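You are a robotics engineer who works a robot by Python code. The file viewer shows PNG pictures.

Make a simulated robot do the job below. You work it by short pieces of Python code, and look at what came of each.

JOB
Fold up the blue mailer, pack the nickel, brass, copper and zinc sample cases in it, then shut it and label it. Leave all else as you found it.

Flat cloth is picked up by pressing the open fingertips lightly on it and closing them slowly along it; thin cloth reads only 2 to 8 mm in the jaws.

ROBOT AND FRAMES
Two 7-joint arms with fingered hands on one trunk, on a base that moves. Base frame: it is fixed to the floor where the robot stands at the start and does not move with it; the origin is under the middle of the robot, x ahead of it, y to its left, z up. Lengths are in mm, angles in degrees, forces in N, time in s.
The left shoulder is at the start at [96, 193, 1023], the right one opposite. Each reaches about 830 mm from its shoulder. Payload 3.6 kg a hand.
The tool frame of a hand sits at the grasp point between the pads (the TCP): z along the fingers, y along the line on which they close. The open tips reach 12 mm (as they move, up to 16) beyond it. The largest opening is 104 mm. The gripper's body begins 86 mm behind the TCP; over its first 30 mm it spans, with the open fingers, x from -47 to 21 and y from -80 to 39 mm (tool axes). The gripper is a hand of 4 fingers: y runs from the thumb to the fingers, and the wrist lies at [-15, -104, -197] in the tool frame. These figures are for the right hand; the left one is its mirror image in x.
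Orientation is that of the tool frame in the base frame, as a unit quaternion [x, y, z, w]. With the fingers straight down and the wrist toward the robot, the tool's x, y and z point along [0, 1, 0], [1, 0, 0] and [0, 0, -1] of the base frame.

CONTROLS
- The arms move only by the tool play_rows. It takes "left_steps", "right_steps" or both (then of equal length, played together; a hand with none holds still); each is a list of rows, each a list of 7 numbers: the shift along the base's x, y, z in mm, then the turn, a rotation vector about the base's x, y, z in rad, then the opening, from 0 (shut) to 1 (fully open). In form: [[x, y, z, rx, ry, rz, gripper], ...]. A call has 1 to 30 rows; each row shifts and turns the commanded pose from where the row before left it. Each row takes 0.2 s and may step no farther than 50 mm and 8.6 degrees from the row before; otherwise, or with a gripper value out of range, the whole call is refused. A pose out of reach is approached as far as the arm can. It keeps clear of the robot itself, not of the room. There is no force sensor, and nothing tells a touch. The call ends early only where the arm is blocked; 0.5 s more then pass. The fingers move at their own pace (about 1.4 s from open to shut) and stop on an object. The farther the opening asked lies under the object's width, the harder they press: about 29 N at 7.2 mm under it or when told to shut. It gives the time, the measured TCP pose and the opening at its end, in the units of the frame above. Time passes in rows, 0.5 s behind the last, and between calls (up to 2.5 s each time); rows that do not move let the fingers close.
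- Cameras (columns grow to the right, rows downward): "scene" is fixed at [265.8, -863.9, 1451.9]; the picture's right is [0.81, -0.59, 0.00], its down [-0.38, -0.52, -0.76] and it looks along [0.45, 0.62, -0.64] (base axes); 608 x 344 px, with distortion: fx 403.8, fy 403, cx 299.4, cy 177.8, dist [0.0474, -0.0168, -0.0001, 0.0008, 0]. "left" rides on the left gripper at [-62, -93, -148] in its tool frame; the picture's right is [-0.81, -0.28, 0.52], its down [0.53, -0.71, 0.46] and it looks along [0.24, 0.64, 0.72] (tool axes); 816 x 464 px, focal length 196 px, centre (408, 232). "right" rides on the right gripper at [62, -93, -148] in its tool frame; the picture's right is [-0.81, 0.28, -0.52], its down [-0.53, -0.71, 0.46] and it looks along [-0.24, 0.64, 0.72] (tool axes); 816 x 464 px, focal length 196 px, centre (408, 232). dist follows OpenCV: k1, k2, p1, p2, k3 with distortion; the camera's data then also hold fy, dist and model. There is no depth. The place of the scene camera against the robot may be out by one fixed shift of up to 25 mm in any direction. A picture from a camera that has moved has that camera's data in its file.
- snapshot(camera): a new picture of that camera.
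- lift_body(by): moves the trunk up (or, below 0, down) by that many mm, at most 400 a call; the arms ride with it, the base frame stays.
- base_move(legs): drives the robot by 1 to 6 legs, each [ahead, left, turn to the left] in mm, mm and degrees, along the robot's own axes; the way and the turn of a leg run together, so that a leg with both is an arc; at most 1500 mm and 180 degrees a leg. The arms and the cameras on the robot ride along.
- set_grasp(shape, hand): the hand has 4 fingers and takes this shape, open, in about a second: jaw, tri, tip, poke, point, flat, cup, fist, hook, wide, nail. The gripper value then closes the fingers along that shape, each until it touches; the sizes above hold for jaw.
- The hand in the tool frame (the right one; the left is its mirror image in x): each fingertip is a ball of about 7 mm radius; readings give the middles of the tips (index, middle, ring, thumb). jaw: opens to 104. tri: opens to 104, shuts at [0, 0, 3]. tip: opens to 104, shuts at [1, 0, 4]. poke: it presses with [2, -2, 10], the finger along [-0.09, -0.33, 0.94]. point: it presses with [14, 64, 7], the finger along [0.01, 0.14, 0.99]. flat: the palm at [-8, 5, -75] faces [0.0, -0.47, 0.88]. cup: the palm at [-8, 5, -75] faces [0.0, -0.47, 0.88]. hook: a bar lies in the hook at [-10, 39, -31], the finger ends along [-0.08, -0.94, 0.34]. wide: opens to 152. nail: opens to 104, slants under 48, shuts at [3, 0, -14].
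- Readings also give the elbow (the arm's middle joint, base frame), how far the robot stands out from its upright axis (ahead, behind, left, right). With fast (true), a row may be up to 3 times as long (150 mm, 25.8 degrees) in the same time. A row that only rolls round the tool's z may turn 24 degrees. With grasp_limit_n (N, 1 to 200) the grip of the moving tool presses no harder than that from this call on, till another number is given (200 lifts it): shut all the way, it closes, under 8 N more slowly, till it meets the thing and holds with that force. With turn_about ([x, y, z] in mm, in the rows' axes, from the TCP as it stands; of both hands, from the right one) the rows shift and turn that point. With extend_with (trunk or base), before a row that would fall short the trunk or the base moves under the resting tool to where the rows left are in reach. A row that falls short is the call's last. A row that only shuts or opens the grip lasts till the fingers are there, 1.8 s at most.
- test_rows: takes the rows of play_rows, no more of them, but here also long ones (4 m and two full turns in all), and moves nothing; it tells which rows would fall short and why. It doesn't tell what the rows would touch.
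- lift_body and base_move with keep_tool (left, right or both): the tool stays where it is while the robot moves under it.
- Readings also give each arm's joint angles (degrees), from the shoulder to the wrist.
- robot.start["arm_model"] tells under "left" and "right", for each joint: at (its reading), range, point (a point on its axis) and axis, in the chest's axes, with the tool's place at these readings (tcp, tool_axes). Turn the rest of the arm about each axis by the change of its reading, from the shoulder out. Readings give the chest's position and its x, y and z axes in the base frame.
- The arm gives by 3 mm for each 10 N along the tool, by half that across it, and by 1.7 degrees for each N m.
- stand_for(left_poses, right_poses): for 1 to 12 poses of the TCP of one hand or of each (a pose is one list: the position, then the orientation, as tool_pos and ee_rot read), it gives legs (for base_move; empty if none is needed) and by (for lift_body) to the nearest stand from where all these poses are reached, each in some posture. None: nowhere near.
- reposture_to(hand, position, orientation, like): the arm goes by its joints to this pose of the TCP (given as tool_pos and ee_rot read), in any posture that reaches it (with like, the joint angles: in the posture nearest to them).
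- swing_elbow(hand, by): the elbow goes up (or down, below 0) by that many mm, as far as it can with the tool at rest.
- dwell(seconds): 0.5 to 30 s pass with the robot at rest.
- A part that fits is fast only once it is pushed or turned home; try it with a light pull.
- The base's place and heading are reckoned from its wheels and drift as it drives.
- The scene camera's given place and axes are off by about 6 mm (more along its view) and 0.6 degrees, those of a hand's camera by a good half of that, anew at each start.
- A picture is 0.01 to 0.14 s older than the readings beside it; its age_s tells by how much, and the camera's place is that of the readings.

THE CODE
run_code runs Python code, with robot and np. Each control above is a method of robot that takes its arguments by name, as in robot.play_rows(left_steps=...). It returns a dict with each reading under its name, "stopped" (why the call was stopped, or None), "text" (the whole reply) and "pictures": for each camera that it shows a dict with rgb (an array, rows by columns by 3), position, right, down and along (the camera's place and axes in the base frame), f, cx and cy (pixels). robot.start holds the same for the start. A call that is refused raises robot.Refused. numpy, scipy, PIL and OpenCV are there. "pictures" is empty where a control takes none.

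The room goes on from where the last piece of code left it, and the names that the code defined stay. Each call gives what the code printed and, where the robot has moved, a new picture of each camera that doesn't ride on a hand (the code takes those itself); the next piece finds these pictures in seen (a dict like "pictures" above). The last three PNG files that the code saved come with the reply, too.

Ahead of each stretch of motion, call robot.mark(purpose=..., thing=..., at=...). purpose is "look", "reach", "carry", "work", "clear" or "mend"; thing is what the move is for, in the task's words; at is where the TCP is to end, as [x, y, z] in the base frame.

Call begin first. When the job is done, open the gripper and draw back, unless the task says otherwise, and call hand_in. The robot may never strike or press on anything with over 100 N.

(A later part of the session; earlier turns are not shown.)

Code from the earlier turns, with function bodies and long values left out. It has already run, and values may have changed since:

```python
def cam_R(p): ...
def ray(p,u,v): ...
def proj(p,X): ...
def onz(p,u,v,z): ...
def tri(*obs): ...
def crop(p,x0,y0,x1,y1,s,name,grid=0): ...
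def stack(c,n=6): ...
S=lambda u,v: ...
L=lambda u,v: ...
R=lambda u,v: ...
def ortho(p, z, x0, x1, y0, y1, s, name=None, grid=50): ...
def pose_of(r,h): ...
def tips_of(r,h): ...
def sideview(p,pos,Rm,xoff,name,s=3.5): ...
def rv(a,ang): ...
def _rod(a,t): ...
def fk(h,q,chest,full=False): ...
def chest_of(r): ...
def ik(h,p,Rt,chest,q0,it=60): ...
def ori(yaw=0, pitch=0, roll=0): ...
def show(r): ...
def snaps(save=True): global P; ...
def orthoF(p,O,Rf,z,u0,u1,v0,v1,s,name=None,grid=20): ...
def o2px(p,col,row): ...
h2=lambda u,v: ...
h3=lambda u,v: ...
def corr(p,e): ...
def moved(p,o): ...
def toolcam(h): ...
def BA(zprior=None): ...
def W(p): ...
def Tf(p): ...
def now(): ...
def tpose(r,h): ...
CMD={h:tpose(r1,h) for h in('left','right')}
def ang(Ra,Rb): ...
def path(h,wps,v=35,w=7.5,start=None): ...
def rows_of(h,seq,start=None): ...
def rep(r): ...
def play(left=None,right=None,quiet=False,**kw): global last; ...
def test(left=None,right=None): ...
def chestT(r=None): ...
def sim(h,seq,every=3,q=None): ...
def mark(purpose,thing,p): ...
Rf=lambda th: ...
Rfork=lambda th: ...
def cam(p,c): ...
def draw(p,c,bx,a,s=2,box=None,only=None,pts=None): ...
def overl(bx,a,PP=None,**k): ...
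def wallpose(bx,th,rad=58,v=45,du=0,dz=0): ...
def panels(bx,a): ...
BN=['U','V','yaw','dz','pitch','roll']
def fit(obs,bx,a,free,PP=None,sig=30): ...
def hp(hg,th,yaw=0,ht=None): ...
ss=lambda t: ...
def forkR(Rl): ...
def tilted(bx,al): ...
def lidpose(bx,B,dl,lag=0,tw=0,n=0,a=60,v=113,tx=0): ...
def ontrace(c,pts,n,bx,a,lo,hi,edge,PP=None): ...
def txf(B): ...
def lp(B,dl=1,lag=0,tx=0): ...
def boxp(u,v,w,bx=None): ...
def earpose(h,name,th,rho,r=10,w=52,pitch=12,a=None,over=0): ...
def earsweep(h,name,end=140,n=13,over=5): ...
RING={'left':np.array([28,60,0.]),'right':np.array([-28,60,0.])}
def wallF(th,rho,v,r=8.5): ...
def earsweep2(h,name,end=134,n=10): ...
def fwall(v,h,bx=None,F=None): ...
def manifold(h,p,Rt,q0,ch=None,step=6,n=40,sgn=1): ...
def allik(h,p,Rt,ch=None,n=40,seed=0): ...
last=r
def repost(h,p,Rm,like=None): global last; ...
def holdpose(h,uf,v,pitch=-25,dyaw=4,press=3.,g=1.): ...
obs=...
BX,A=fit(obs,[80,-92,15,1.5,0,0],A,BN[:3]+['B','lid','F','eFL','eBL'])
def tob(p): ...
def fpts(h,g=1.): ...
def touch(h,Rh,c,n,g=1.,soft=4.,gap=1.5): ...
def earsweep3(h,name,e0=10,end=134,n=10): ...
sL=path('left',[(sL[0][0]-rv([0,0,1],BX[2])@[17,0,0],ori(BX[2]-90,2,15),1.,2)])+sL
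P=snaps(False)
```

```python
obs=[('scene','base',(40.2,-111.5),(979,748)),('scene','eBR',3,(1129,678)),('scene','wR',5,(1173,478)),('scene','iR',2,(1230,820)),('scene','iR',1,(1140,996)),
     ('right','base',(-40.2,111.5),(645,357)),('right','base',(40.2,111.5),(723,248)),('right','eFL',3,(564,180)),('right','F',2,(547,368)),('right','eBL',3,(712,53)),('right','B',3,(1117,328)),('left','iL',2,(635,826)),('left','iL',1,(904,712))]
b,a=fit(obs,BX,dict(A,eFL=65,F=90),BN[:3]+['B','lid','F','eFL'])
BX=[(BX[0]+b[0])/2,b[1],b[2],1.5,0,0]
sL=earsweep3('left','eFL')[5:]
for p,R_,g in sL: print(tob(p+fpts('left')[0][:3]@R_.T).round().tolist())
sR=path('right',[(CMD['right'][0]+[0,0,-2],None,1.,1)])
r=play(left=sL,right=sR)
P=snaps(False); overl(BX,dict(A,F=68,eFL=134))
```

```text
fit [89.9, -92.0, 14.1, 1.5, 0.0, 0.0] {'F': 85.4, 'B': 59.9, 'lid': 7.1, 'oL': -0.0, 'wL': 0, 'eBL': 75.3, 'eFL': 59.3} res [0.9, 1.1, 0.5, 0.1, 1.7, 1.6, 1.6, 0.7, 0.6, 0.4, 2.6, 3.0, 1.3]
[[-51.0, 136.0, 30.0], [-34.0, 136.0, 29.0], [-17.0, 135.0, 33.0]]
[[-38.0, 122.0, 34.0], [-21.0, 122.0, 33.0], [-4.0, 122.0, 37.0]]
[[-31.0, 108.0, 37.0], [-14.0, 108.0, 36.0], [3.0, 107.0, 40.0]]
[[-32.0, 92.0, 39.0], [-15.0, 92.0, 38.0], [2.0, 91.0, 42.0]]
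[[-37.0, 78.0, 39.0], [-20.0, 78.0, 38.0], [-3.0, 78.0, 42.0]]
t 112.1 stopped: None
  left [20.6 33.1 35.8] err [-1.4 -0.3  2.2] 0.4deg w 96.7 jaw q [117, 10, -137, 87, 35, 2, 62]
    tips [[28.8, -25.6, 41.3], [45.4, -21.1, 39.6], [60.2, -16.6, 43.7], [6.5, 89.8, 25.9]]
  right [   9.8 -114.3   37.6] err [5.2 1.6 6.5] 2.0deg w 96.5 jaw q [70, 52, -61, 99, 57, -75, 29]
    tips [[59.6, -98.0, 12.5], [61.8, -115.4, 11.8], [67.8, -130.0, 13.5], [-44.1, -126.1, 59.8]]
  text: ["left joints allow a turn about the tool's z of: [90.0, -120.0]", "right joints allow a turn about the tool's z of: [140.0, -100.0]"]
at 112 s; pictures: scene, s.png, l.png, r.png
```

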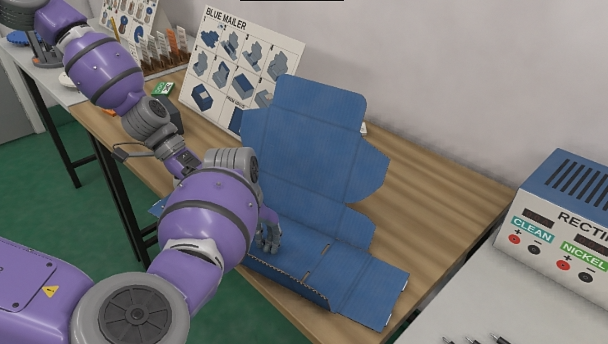

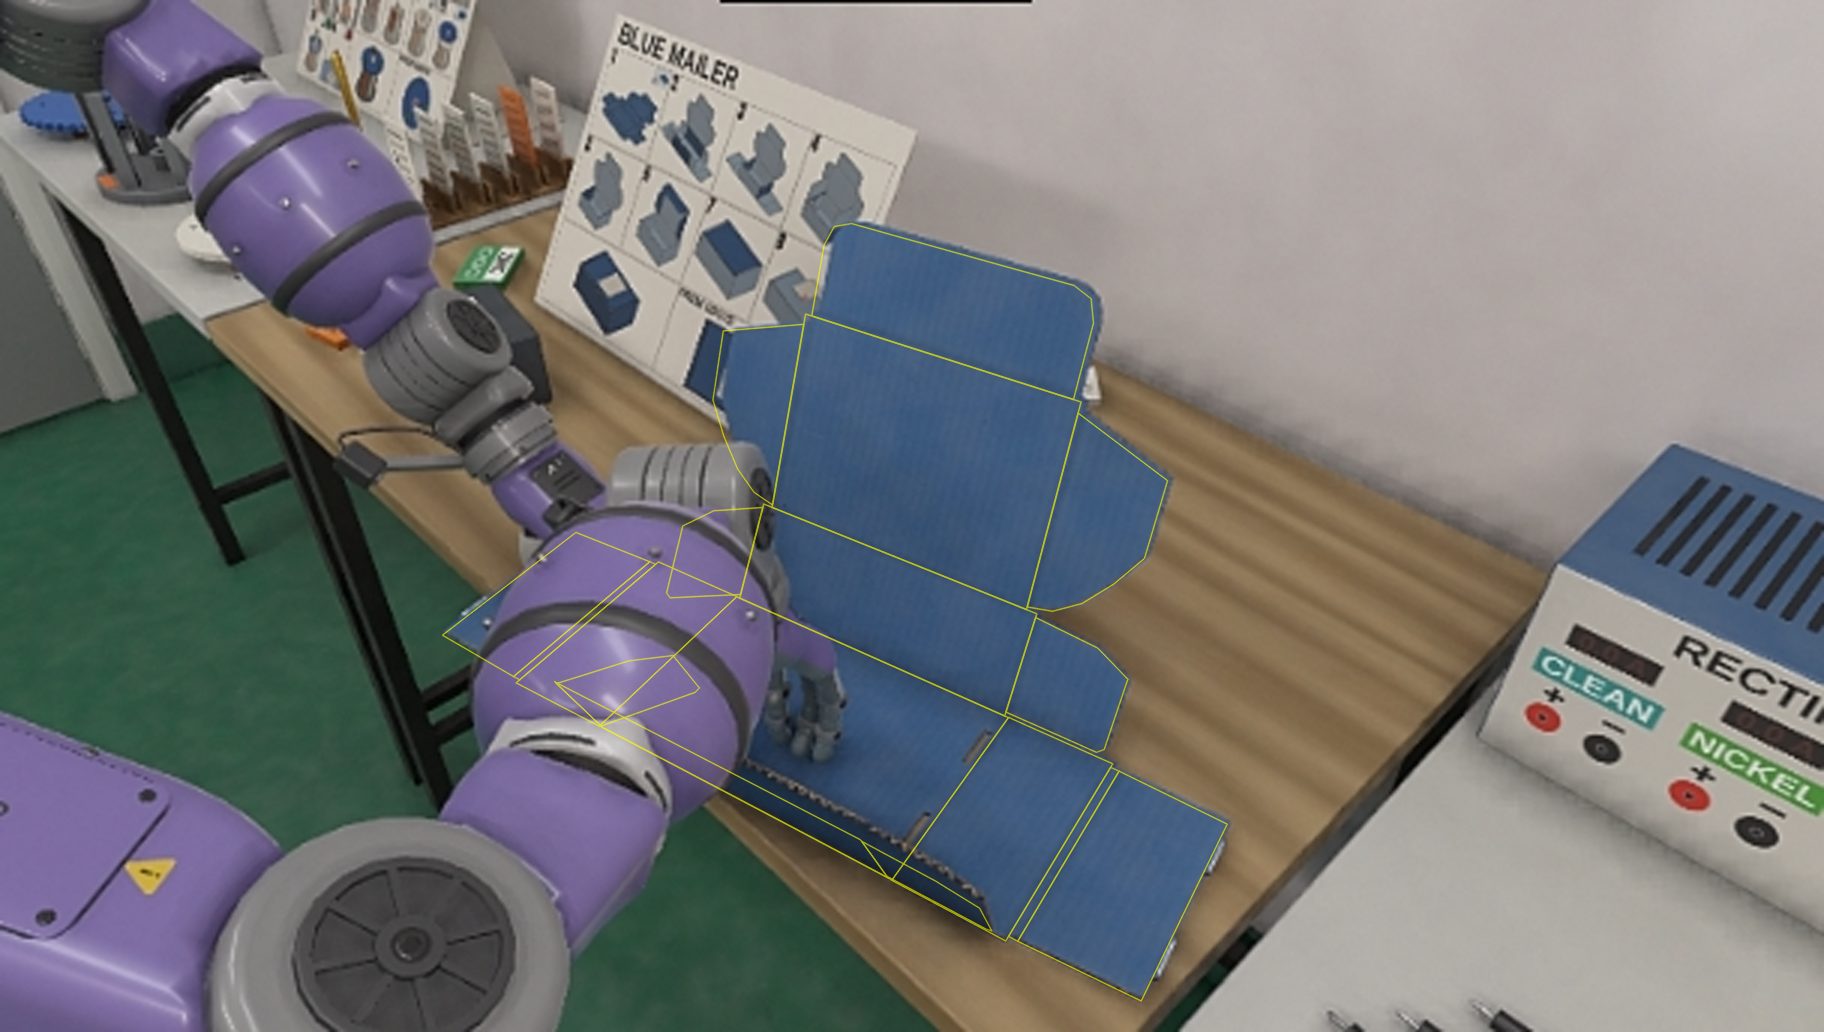

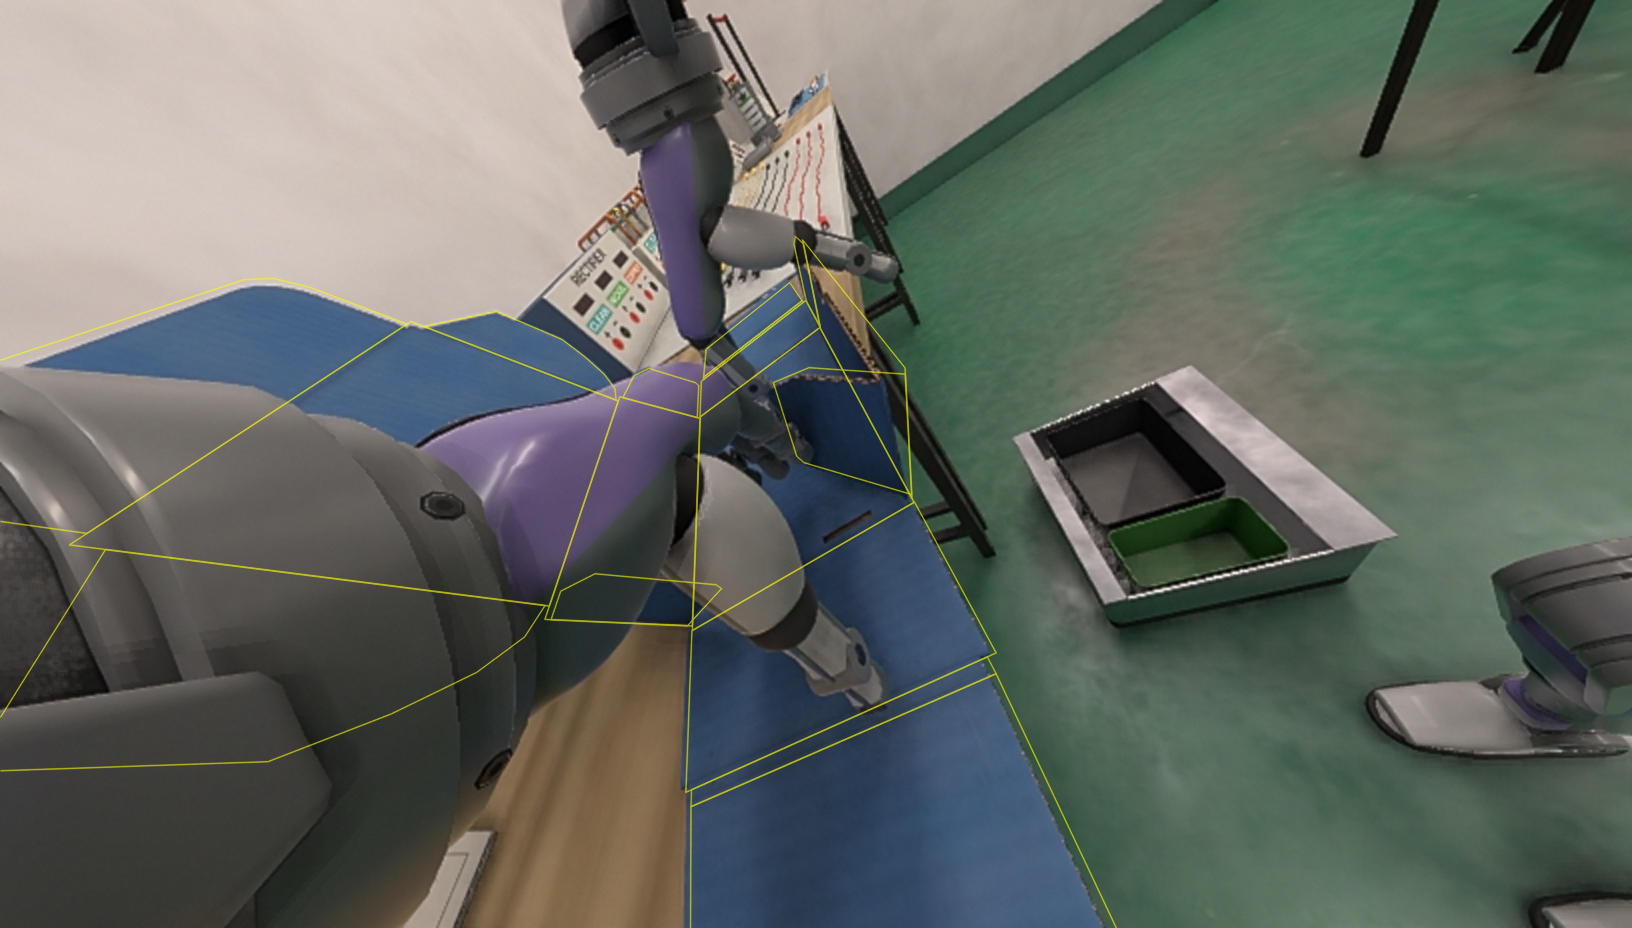

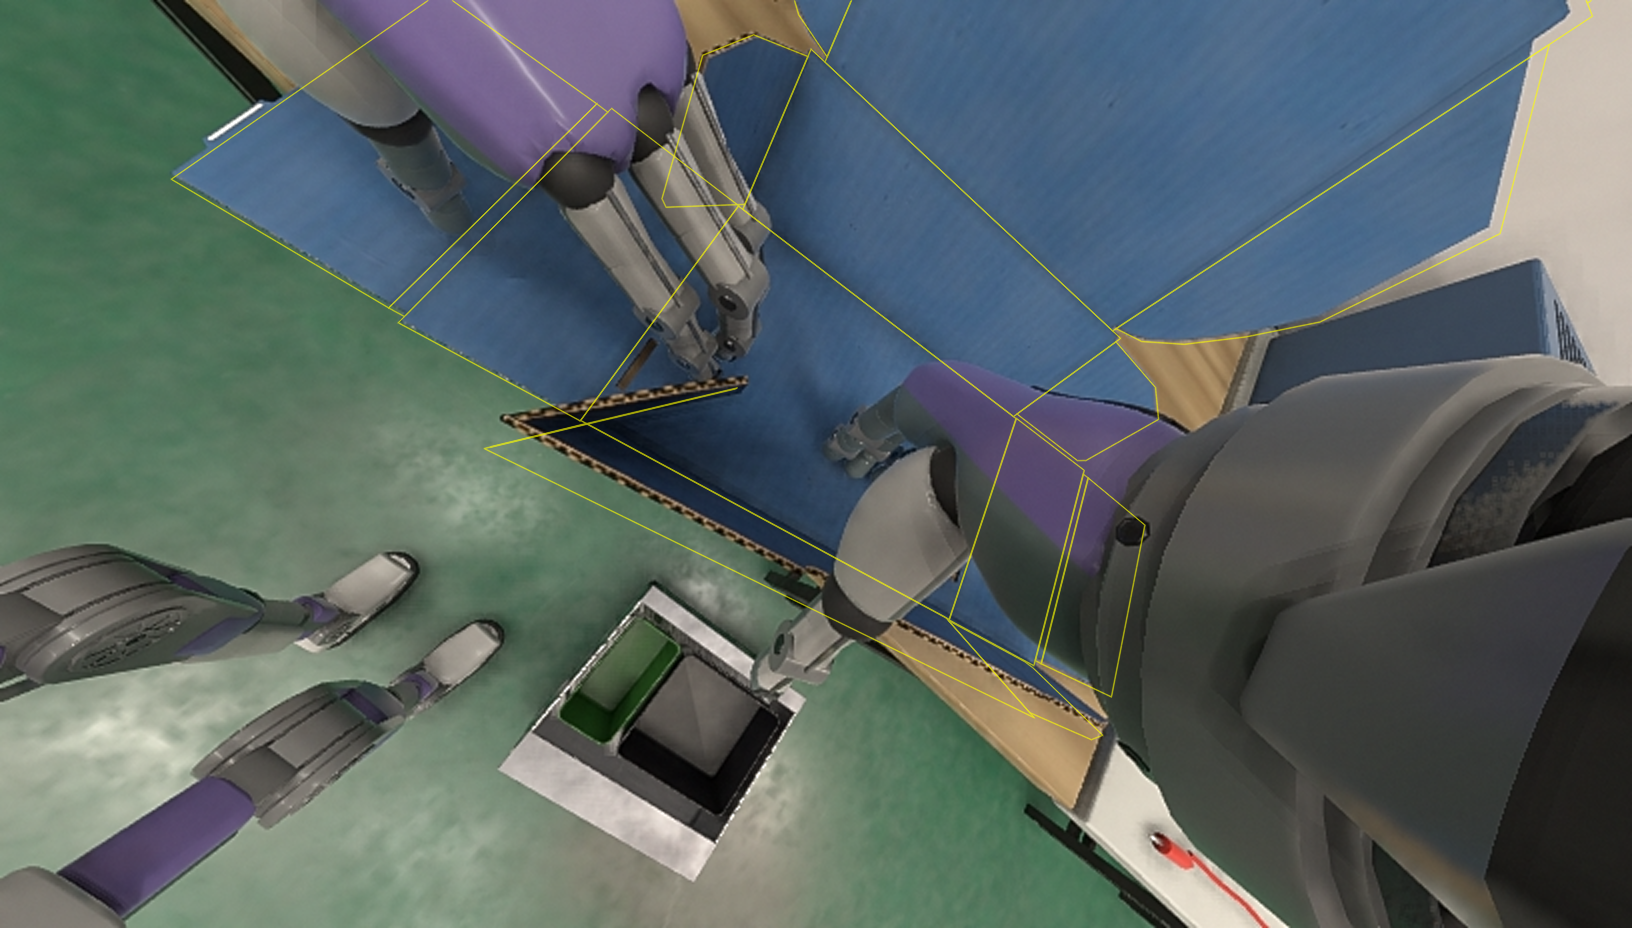

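```python
obs=[('scene','base',(40.2,-111.5),(977,747)),('scene','eBR',3,(1129,677)),('scene','wR',5,(1173,478)),('scene','iR',2,(1230,820)),('scene','iR',1,(1140,997)),
     ('right','iL',1,(174,177)),('right','eFL',3,(746,382)),('right','F',2,(503,419)),('right','eBL',3,(703,55)),('right','B',3,(1116,329)),('left','base',(-40.2,111.5),(847,527)),('left','oL',2,(681,788)),('left','F',2,(880,379))]
BX,A=fit(obs,BX,dict(A,eFL=135,F=75),BN[:3]+['B','lid','F','eFL'])
def hsph(h,g,thumb=True):
    """spheres of the jaw hand in the tool frame"""
    sx=1 if h=='right' else -1; out=[]
    K=np.array([28,-83.]); Pi=np.array([36,-37.])*(1-g)+np.array([62,-51.])*g; Di=np.array([24,-11.])*(1-g)+np.array([66,-18.])*g; T=np.array([7.5+51.5*g,3.5])
    for x,dz in((6,0),(-11,.5),(-28,-3.5)):
        for a_,b_,r0,r1 in((K,Pi,10,9),(Pi,Di,9,8),(Di,T,8,7)):
            for t in np.linspace(0,1,6): q=a_+(b_-a_)*t; out.append([x*sx,q[0],q[1]+dz,r0+(r1-r0)*t])
    nf=len(out)
    Tb=np.array([-14,-92.]); Tt=np.array([-8-52*g,2.5])
    for t in np.linspace(0,1,14): q=Tb+(Tt-Tb)*t; out.append([6*(1-t)*sx,q[0],q[1],np.interp(t,[0,.3,.5,.6,1],[15,15,11,9,7.5])])
    return np.array(out),nf
def rectdist(Q,O,Rm,x0,x1,y0,y1,th=1.5):
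    L=(Q[:,:3]-O)@Rm; c=np.c_[np.clip(L[:,0],x0,x1),np.clip(L[:,1],y0,y1),np.zeros(len(L))]
    return np.linalg.norm(L-c,axis=1)-Q[:,3]-th
def place(S,p,Rm): return np.c_[p+S[:,:3]@Rm.T,S[:,3]]
def sidepose(h,phi,beta,ur,rho,roll,pitch,g,over=0,dyaw=0):
    m='L' if h=='left' else 'R'; sv=1 if m=='L' else -1
    fr=panels(BX,{**A,'o'+m:phi,'s'+m:beta/2,'i'+m:beta/2})[1]; O,Rm=fr['i'+m]; n=-Rm[:,2]
    Rh=ori(BX[2]-90*sv+dyaw,pitch,roll*sv); S,nf=hsph(h,g)
    p0=O+Rm@[ur,sv*rho,0]-Rh@S[nf-1,:3]
    for t in np.arange(70,-20,-.25):
        if rectdist(place(S[:nf],p0+n*t,Rh),O,Rm,-72,72,*sorted([0,sv*77])).min()<0: break
    p=p0+n*(t-over); Q=place(S,p,Rh)
    info=dict(ring=tob(Q[nf-1,:3]).round().tolist(),thumb=tob(Q[-1,:3]).round().tolist(),th_out=rectdist(Q[nf:],*fr['o'+m],-77,77,*sorted([0,sv*78])).min().round(1),t=t)
    return (p,Rh,g),info
SCH=[(0,0,-54,45,45,10,1),(15,10,-54,42,45,12,1),(30,16,-48,38,38,15,1),(50,22,-30,38,24,18,1),(70,28,-8,42,10,20,1),(88,36,10,47,0,22,1),(92,60,17,50,0,24,.85),(92,88,17,52,0,25,.6)]
KP=[]
for k in SCH:
    ps,info=sidepose('left',*k); KP.append(ps); print(k[:2],ps[0].round(),info)
```

```text
fit [87.7, -91.6, 14.2, 1.5, 0.0, 0.0] {'F': 74.2, 'B': 60.5, 'lid': 2.8, 'oL': -0.0, 'wL': 0, 'eBL': 75.3, 'eFL': 137.2} res [0.3, 0.3, 0.7, 0.8, 0.9, 0.3, 1.4, 0.1, 0.4, 4.2, 1.3, 2.8, 1.3]
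(0, 0) [-58. 182. -59.] {'ring': [-54.0, 246.0, -30.0], 'thumb': [-72.0, 360.0, -71.0], 'th_out': np.float64(129.2), 't': np.float64(32.5)}
(15, 10) [-58. 184. -16.] {'ring': [-54.0, 249.0, 15.0], 'thumb': [-72.0, 361.0, -30.0], 'th_out': np.float64(135.1), 't': np.float64(30.25)}
(30, 16) [-51. 173.  20.] {'ring': [-48.0, 238.0, 52.0], 'thumb': [-69.0, 348.0, 3.0], 'th_out': np.float64(133.2), 't': np.float64(30.25)}
(50, 22) [-28. 138.  70.] {'ring': [-30.0, 198.0, 99.0], 'thumb': [-55.0, 307.0, 49.0], 'th_out': np.float64(120.7), 't': np.float64(16.5)}
(70, 28) [  3.  99. 101.] {'ring': [-8.0, 151.0, 125.0], 'thumb': [-35.0, 261.0, 78.0], 'th_out': np.float64(106.5), 't': np.float64(12.75)}
(88, 36) [ 32.  56. 110.] {'ring': [10.0, 102.0, 132.0], 'thumb': [-18.0, 211.0, 85.0], 'th_out': np.float64(82.2), 't': np.float64(11.75)}
(92, 60) [48. 22. 99.] {'ring': [17.0, 73.0, 120.0], 'thumb': [-11.0, 167.0, 76.0], 'th_out': np.float64(42.7), 't': np.float64(12.25)}
(92, 88) [54. -4. 81.] {'ring': [17.0, 58.0, 97.0], 'thumb': [-11.0, 128.0, 62.0], 'th_out': np.float64(3.3), 't': np.float64(12.0)}
at 112 s; pictures: none, as the robot has not moved
```

```python
def ringat(h,u,v,w,pitch,roll,dyaw=0):
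    sv=1 if h=='left' else -1; Rh=ori(BX[2]-90*sv+dyaw,pitch,roll*sv); return boxp(u,v,w)-Rh@RING[h],Rh
A['eFL']=76; A['F']=75.5; A['lid']=7
sL=path('left',[(*ringat('left',2,142,52,9,3),1.,3),(*ringat('left',-62,215,55,10,24),1.,3),(*ringat('left',-101,244,5,10,41),1.,3),(*ringat('left',-93,246,-38,10,45),1.,2),(*ringat('left',-54,246,-39,10,45),1.,2)])
ph,Rm=holdpose('right',-29,-46,press=7.5,dyaw=0)
c0=CMD['right']
sR=[(c0[0],c0[1],1.)]*3+path('right',[(c0[0]+[3,0,15],None,1.,2),(ph+[0,0,15],Rm,1.,3),(ph,Rm,1.,3)])
print(len(sL),len(sR)); test(left=sL+path('left',KP,start=sL[-1]),right=sR)
mark('reach','left side wall of the blue mailer',sL[-1][0])
r=play(left=sL,right=sR)
P=snaps(False); overl(BX,A)
```

```text
13 11
TEST: every row is in reach
left fingertips at the last pose, as now bent (base frame): [[513.0, -334.0, 902.0], [529.0, -328.0, 901.0], [543.0, -320.0, 905.0], [477.0, -233.0, 853.0]]
right fingertips at the last pose, as now bent (base frame): [[534.0, -411.0, 803.0], [540.0, -427.0, 802.0], [548.0, -441.0, 805.0], [439.0, -458.0, 855.0]]
t 117.3 stopped: None
  left [-58.7 183.3 -69.3] err [-0.9  0.5 -0.4] 0.4deg w 96.2 jaw q [70, 41, -116, 106, -49, -49, 62]
    tips [[-45.8, 126.1, -65.7], [-34.3, 130.9, -54.4], [-27.2, 135.4, -40.8], [-71.8, 240.0, -80.9]]
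  right [  22.6 -156.2   36.7] err [ 2.2 -0.1  5.6] 1.5deg w 95.6 jaw q [70, 54, -60, 92, 62, -72, 18]
    tips [[71.3, -137.6, 11.2], [72.9, -154.3, 11.1], [81.0, -169.2, 12.1], [-30.6, -170.4, 59.4]]
  text: ["left joints allow a turn about the tool's z of: [230.0, -190.0]", "right joints allow a turn about the tool's z of: [140.0, -80.0]"]
at 117 s; pictures: scene, s.png, l.png, r.png
```

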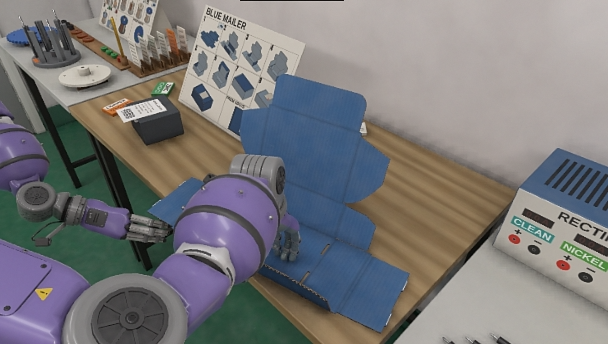

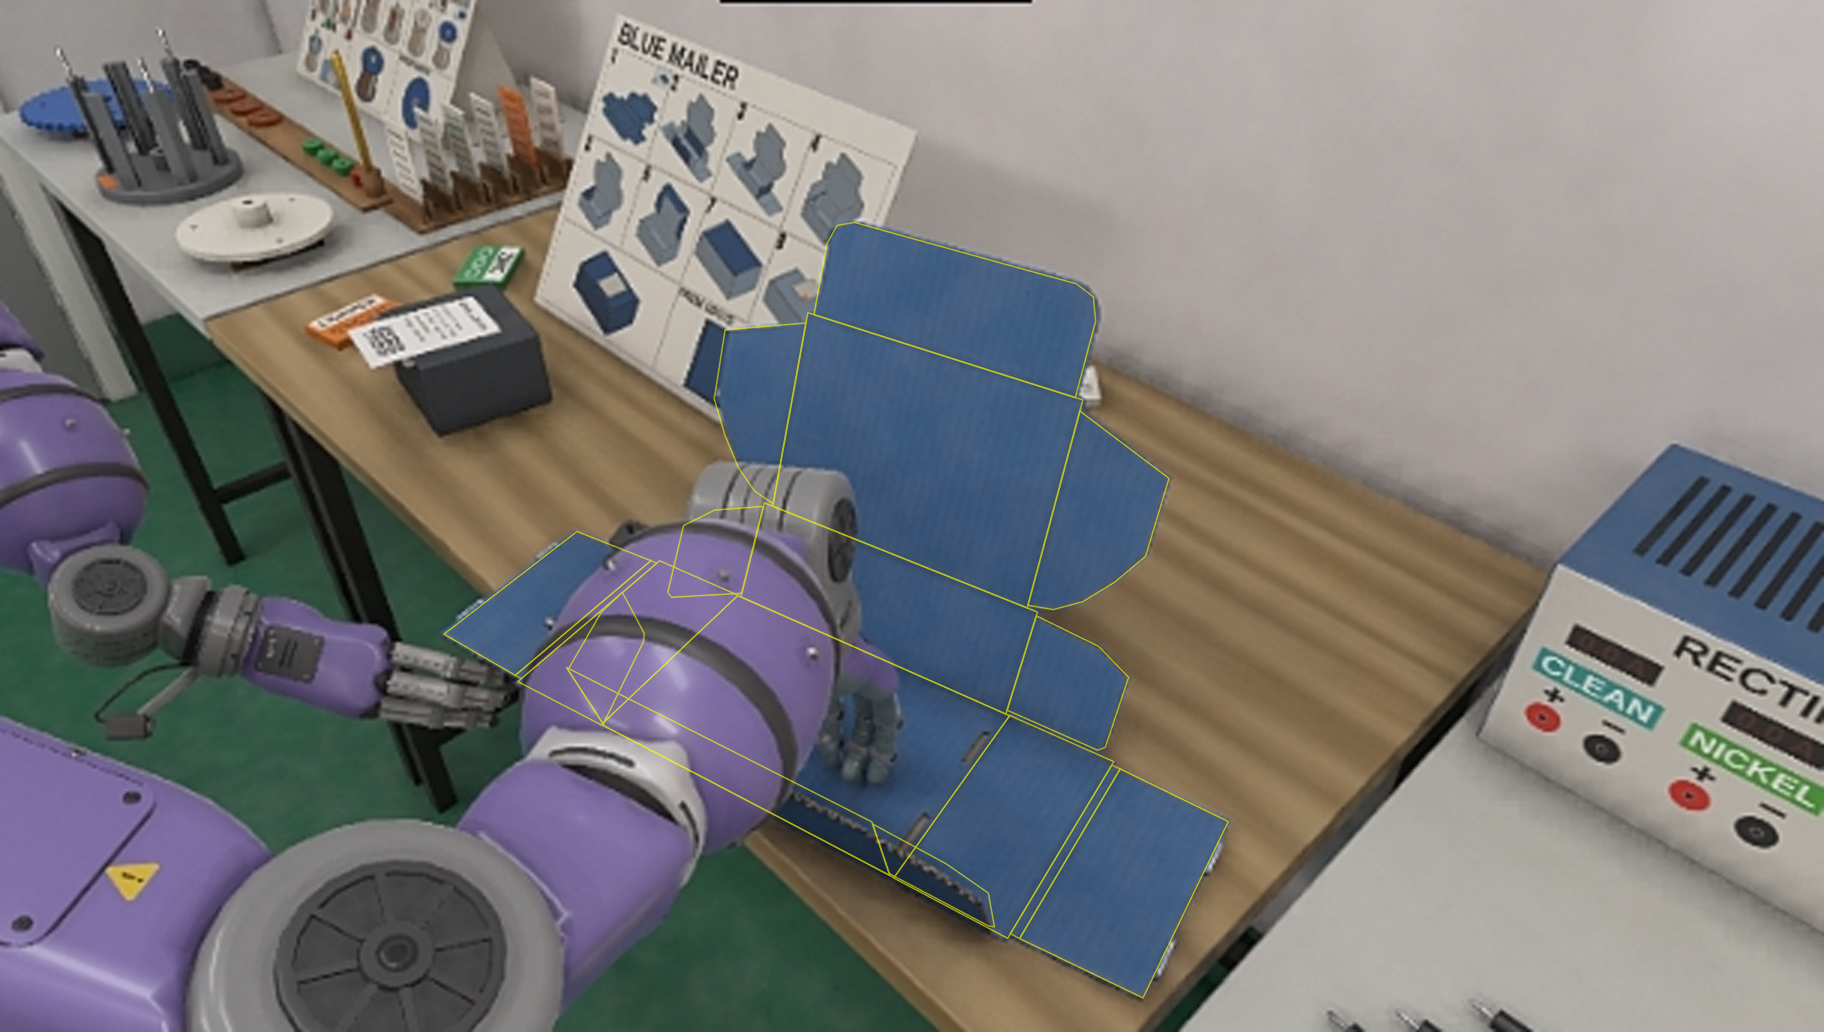

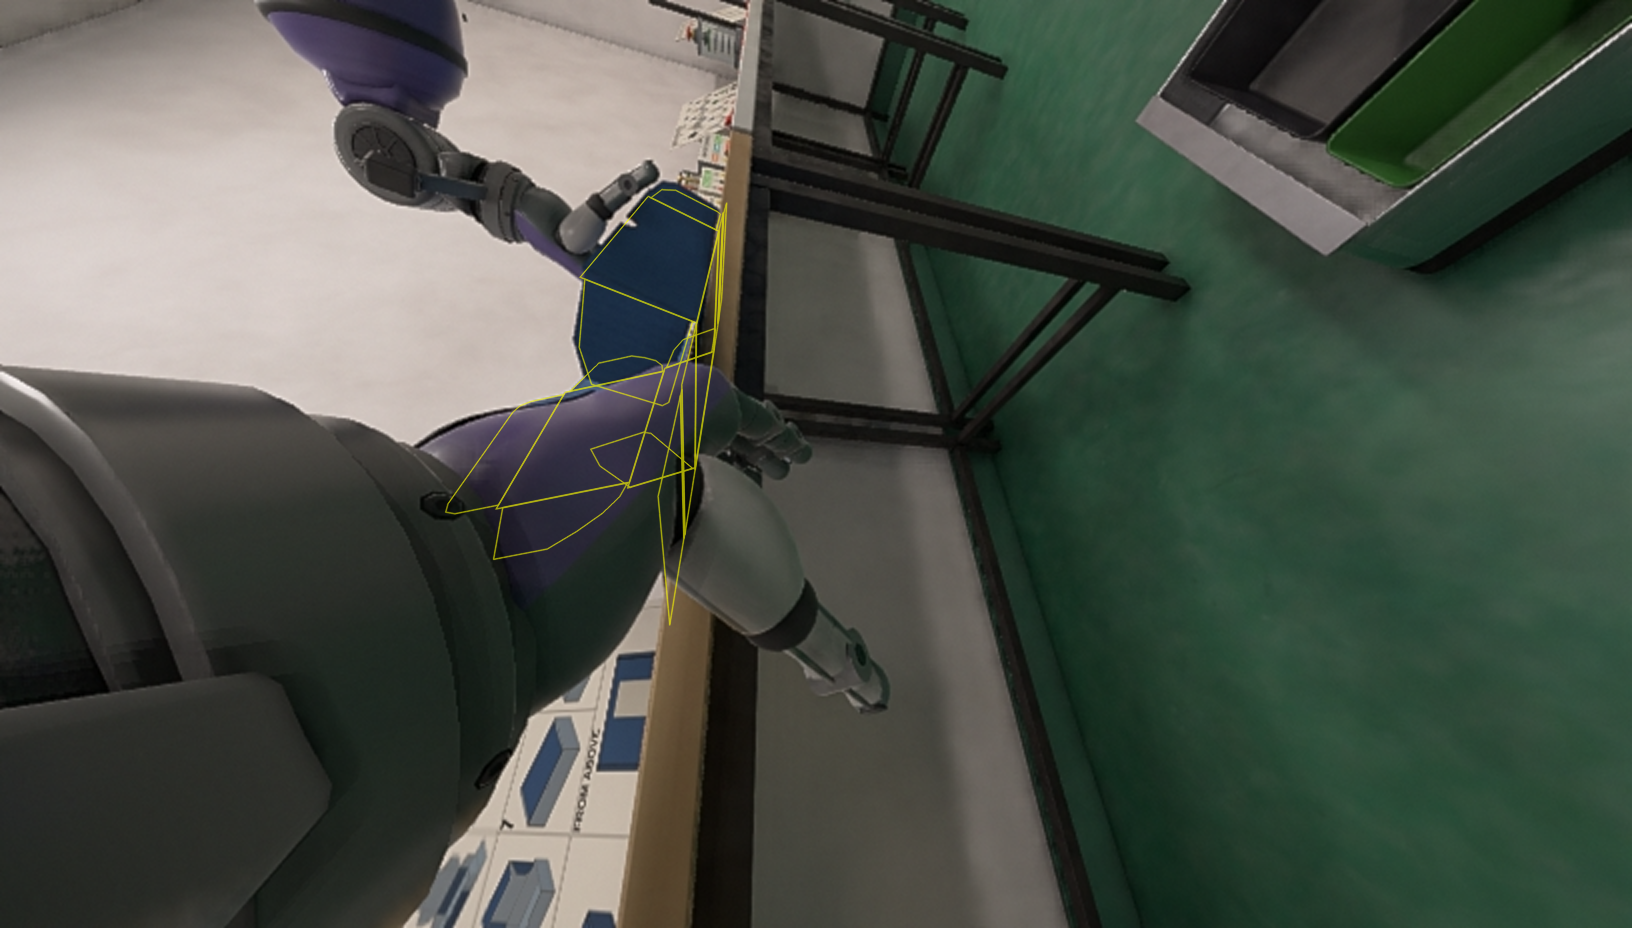

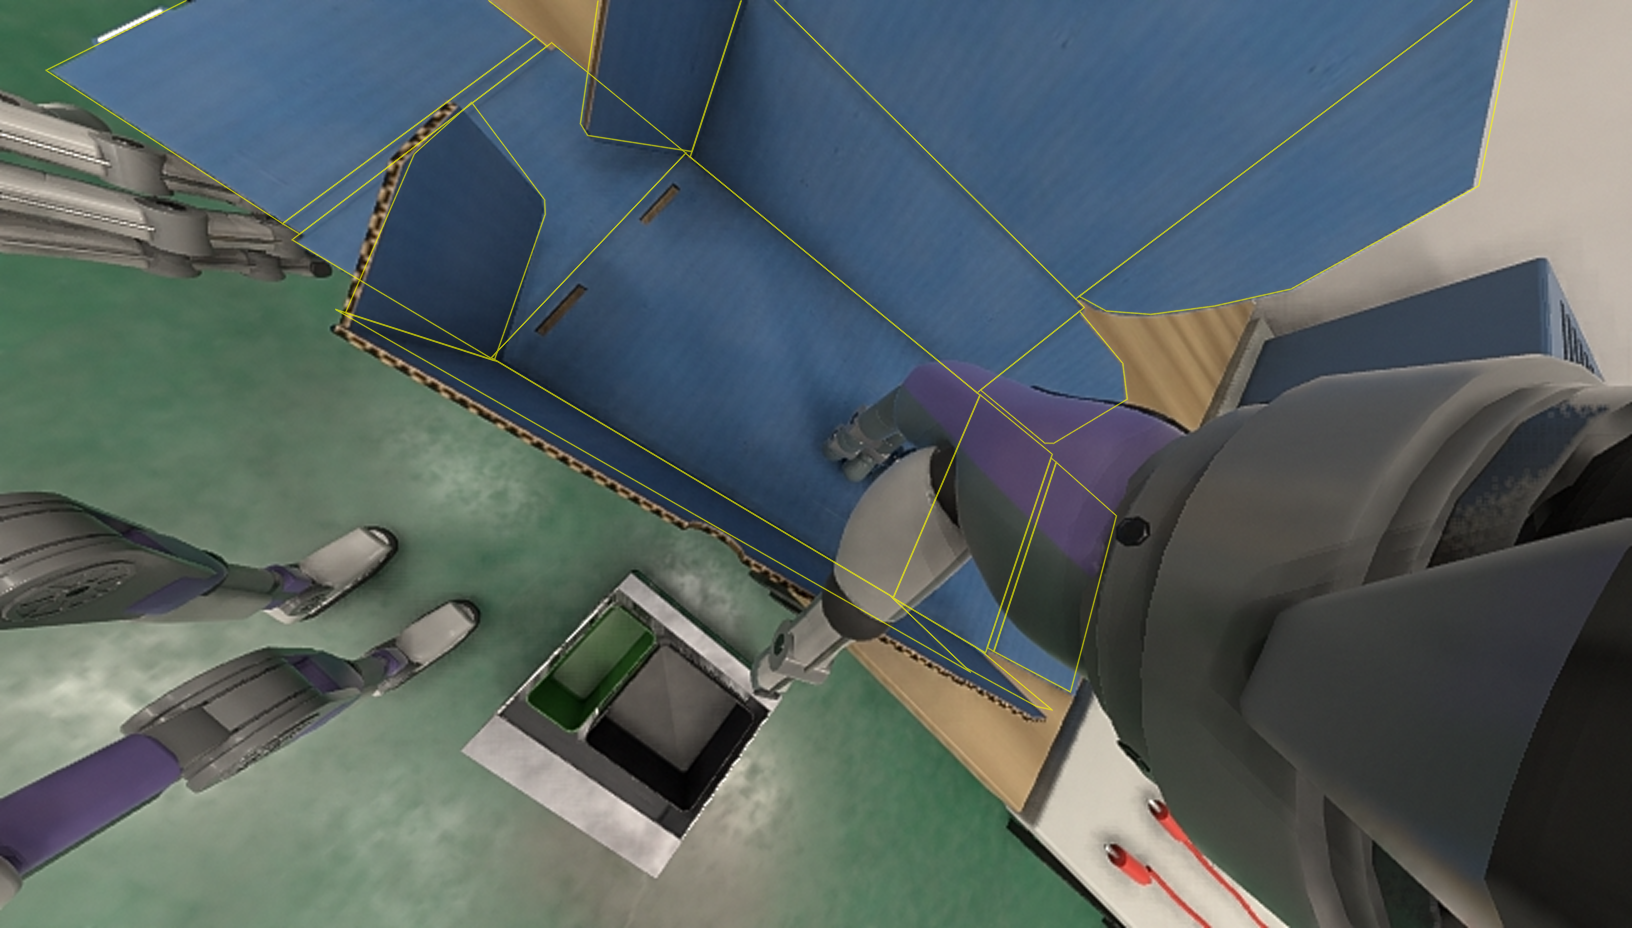

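```python
A['F']=73; A['eFL']=75
sL=path('left',KP[:5],v=24,w=7)
print(len(sL))
mark('work','left side wall of the blue mailer',sL[-1][0])
r=play(left=sL)
P=snaps(False); overl(BX,dict(A,oL=70,sL=14,iL=14))
```

```text
11
t 120.1 stopped: None
  left [ 1.6 98.4 99.2] err [-1.3 -0.3 -1.4] 0.1deg w 96.3 jaw q [110, 39, -120, 112, 6, -11, 63]
    tips [[10.3, 42.5, 114.9], [26.3, 47.0, 117.2], [40.1, 51.1, 124.5], [-11.4, 151.9, 77.2]]
  right [  21.9 -155.5   37.2] err [1.5 0.6 6.1] 1.8deg w 97.4 jaw q [70, 54, -60, 93, 62, -72, 19]
    tips [[70.8, -136.8, 12.0], [75.8, -153.6, 10.5], [80.5, -168.4, 12.9], [-32.4, -168.9, 60.4]]
  text: ["left joints allow a turn about the tool's z of: [280.0, -150.0]"]
at 120 s; pictures: scene, s.png, l.png, r.png
```

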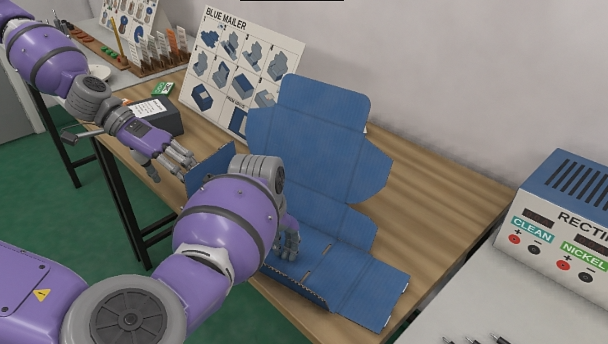

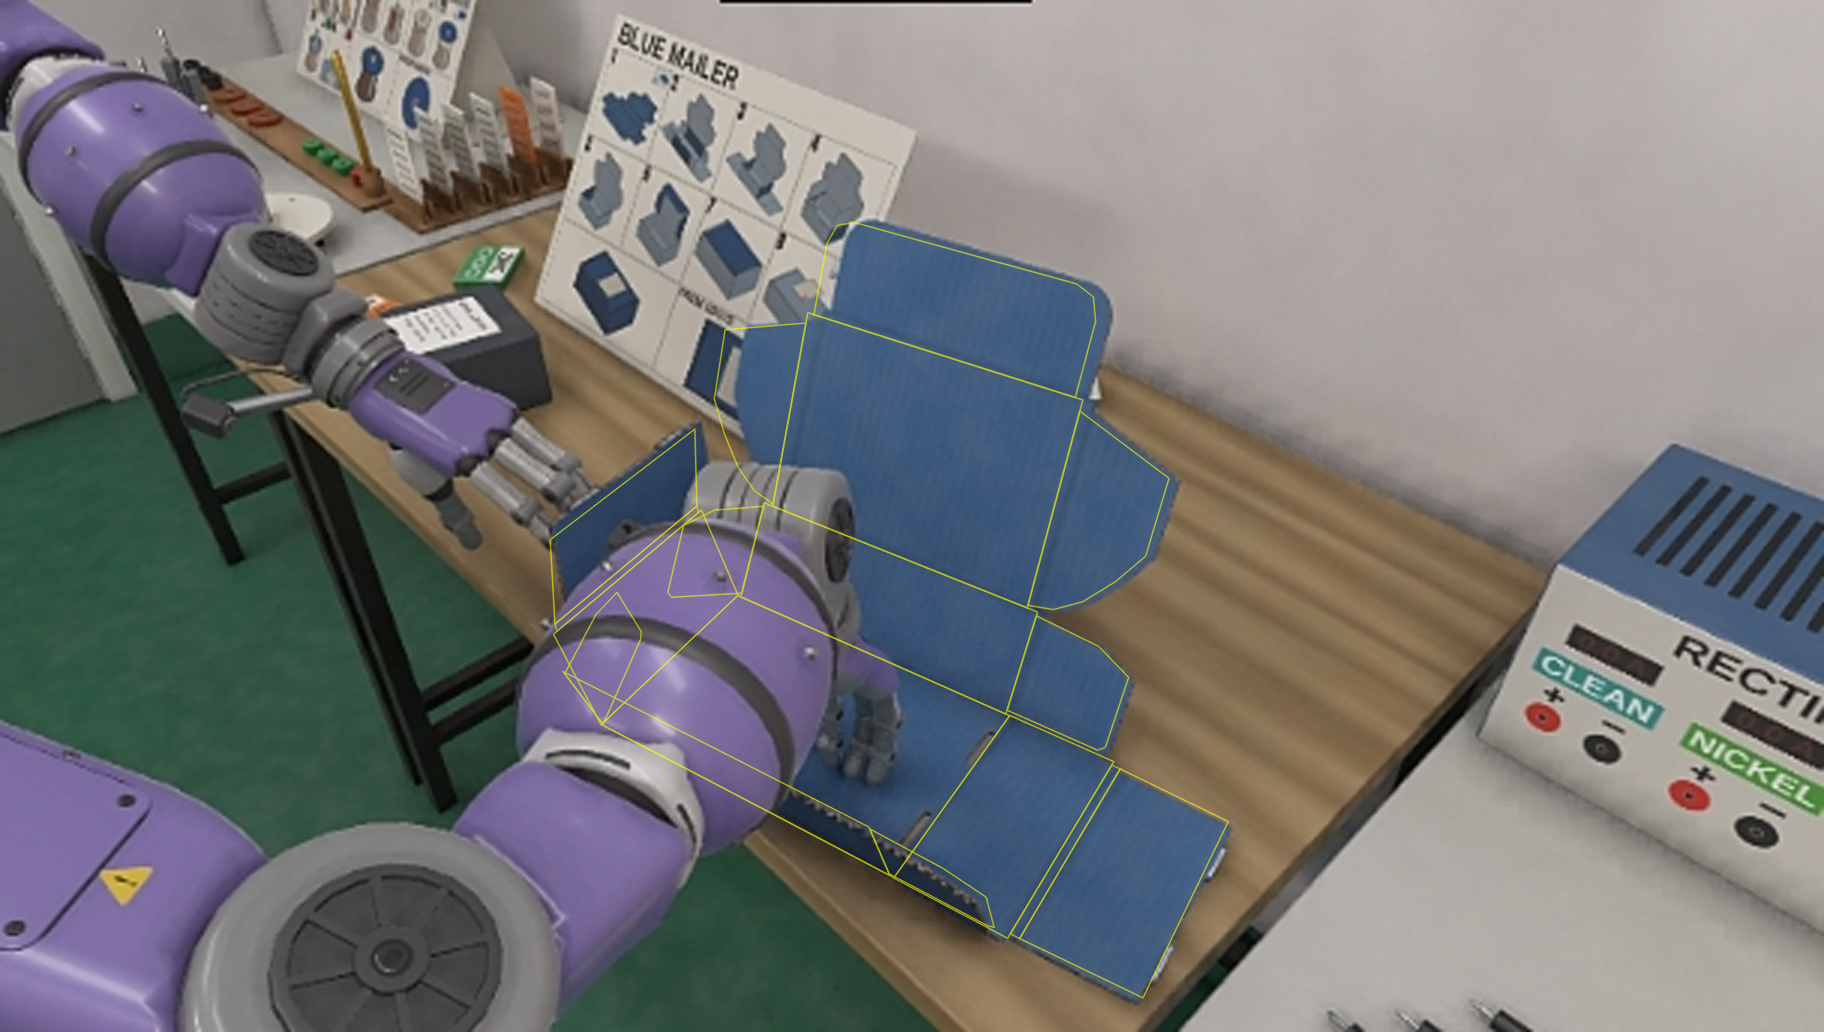

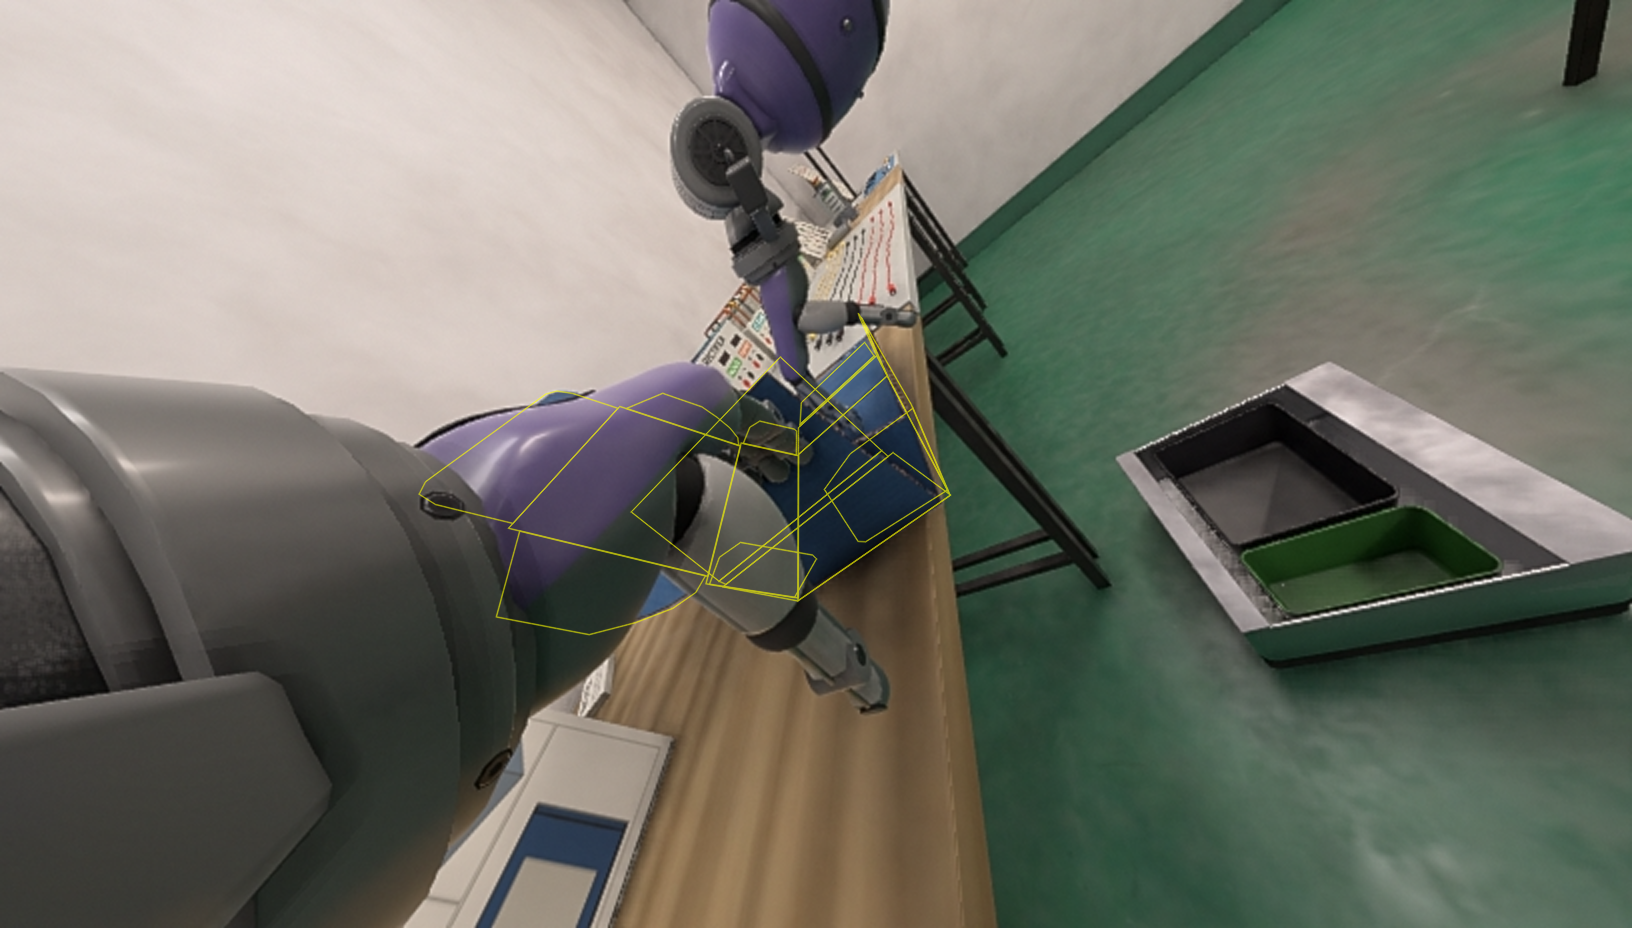

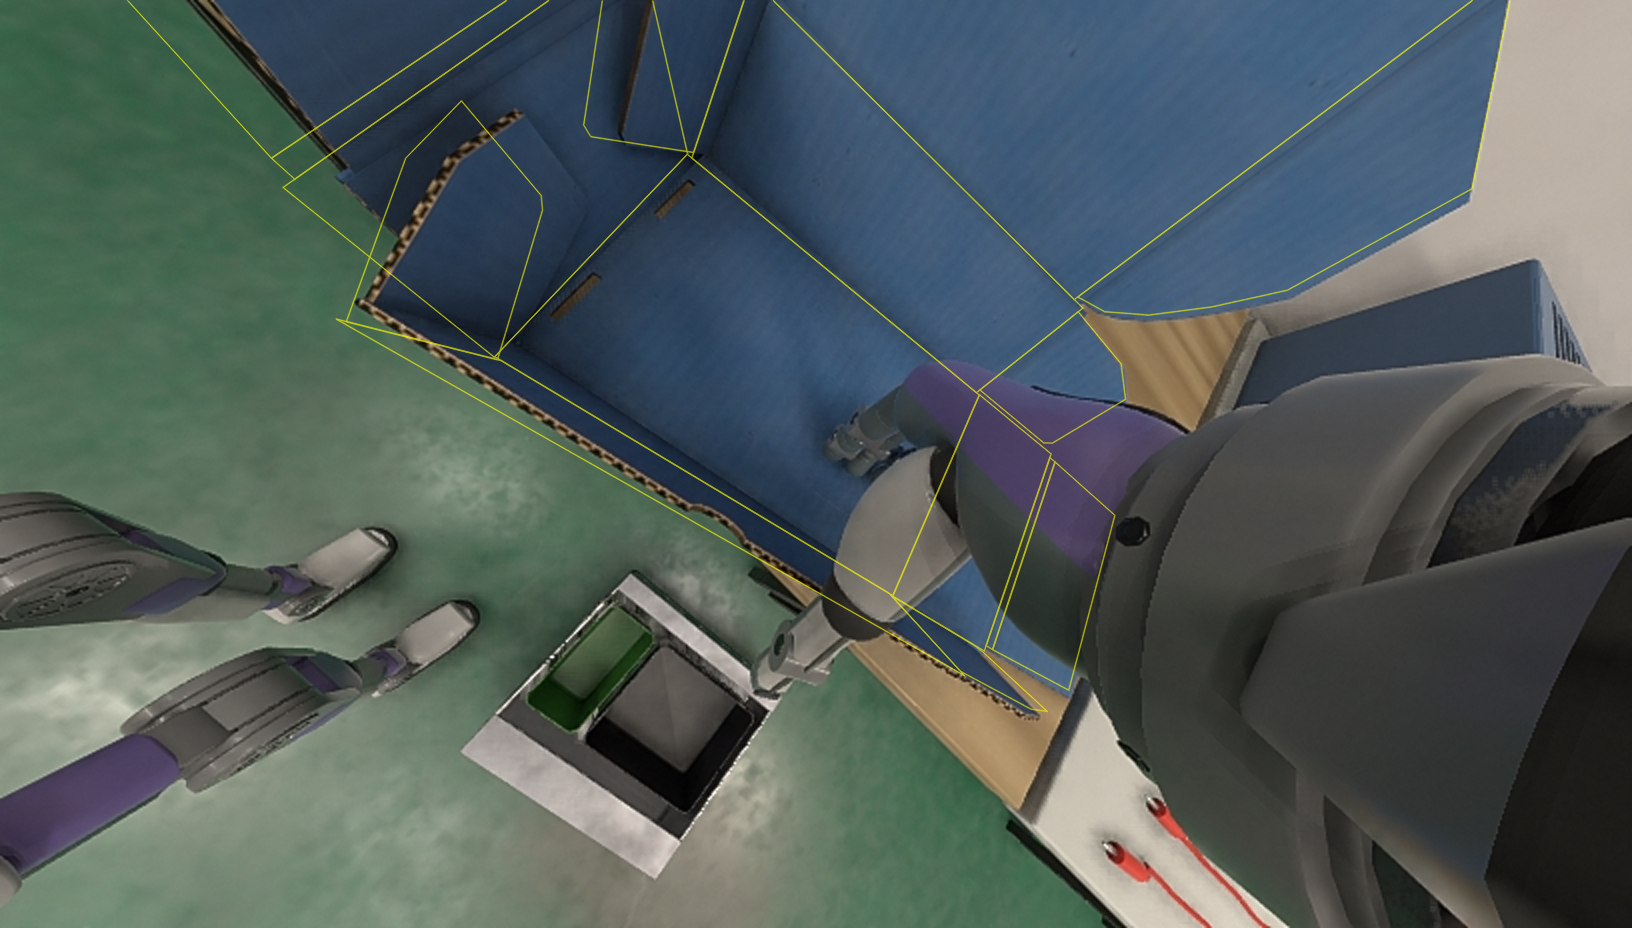

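```python
obs=[('scene','base',(40.2,-111.5),(981,749)),('scene','eBR',3,(1135,682)),('scene','wR',5,(1180,482)),('scene','iR',2,(1232,825)),('scene','iR',1,(1137,1000)),('scene','iL',2,(699,422)),('scene','iL',1,(551,531)),
     ('right','base',(-40.2,111.5),(575,296)),('right','base',(40.2,111.5),(674,199)),('right','eFL',3,(522,113)),('right','F',2,(361,301)),('right','oL',1,(338,176)),('right','eBL',2,(623,133)),('right','B',3,(1081,304))]
BX,A=fit(obs,BX,dict(A,oL=75,sL=8,iL=8),BN[:3]+['B','lid','F','eFL','eBL','oL','sL','iL'])
KP=[sidepose('left',*k)[0] for k in [(88,30,10,47,0,22,1),(92,56,17,50,0,24,.85),(91,80,17,52,0,25,.65)]]
sL=path('left',KP,v=16,w=7); print(len(sL))
mark('work','left side wall of the blue mailer',sL[-1][0])
r=play(left=sL)
P=snaps(False); overl(BX,dict(A,oL=91,sL=40,iL=40,eFL=90,eBL=90))
```

```text
fit [93.6, -92.8, 12.7, 1.5, 0.0, 0.0] {'F': 71.9, 'B': 59.2, 'lid': 8.9, 'oL': 75.1, 'wL': 0, 'eBL': 83.4, 'eFL': 83.8, 'sL': -0.3, 'iL': 13.8} res [1.2, 1.2, 0.5, 0.6, 1.9, 1.3, 2.1, 0.5, 1.1, 1.0, 0.9, 1.9, 0.4, 4.7]
9
t 122.4 stopped: None
  left [61.1  2.2 91.8] err [0.3 0.  3.7] 0.6deg w 49.1 jaw q [107, 18, -119, 80, 15, 12, 68]
    tips [[62.4, -30.4, 102.6], [79.3, -28.7, 104.4], [95.7, -27.5, 109.2], [55.8, 24.7, 77.5]]
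  right [  22.  -156.2   39.5] err [ 1.6 -0.1  8.4] 2.0deg w 97.5 jaw q [70, 54, -59, 93, 61, -72, 19]
    tips [[70.9, -137.6, 14.4], [75.3, -154.3, 11.7], [80.6, -169.1, 15.4], [-32.4, -169.6, 62.5]]
  text: ["left joints allow a turn about the tool's z of: [80.0, -210.0]"]
at 122 s; pictures: scene, s.png, l.png, r.png
```

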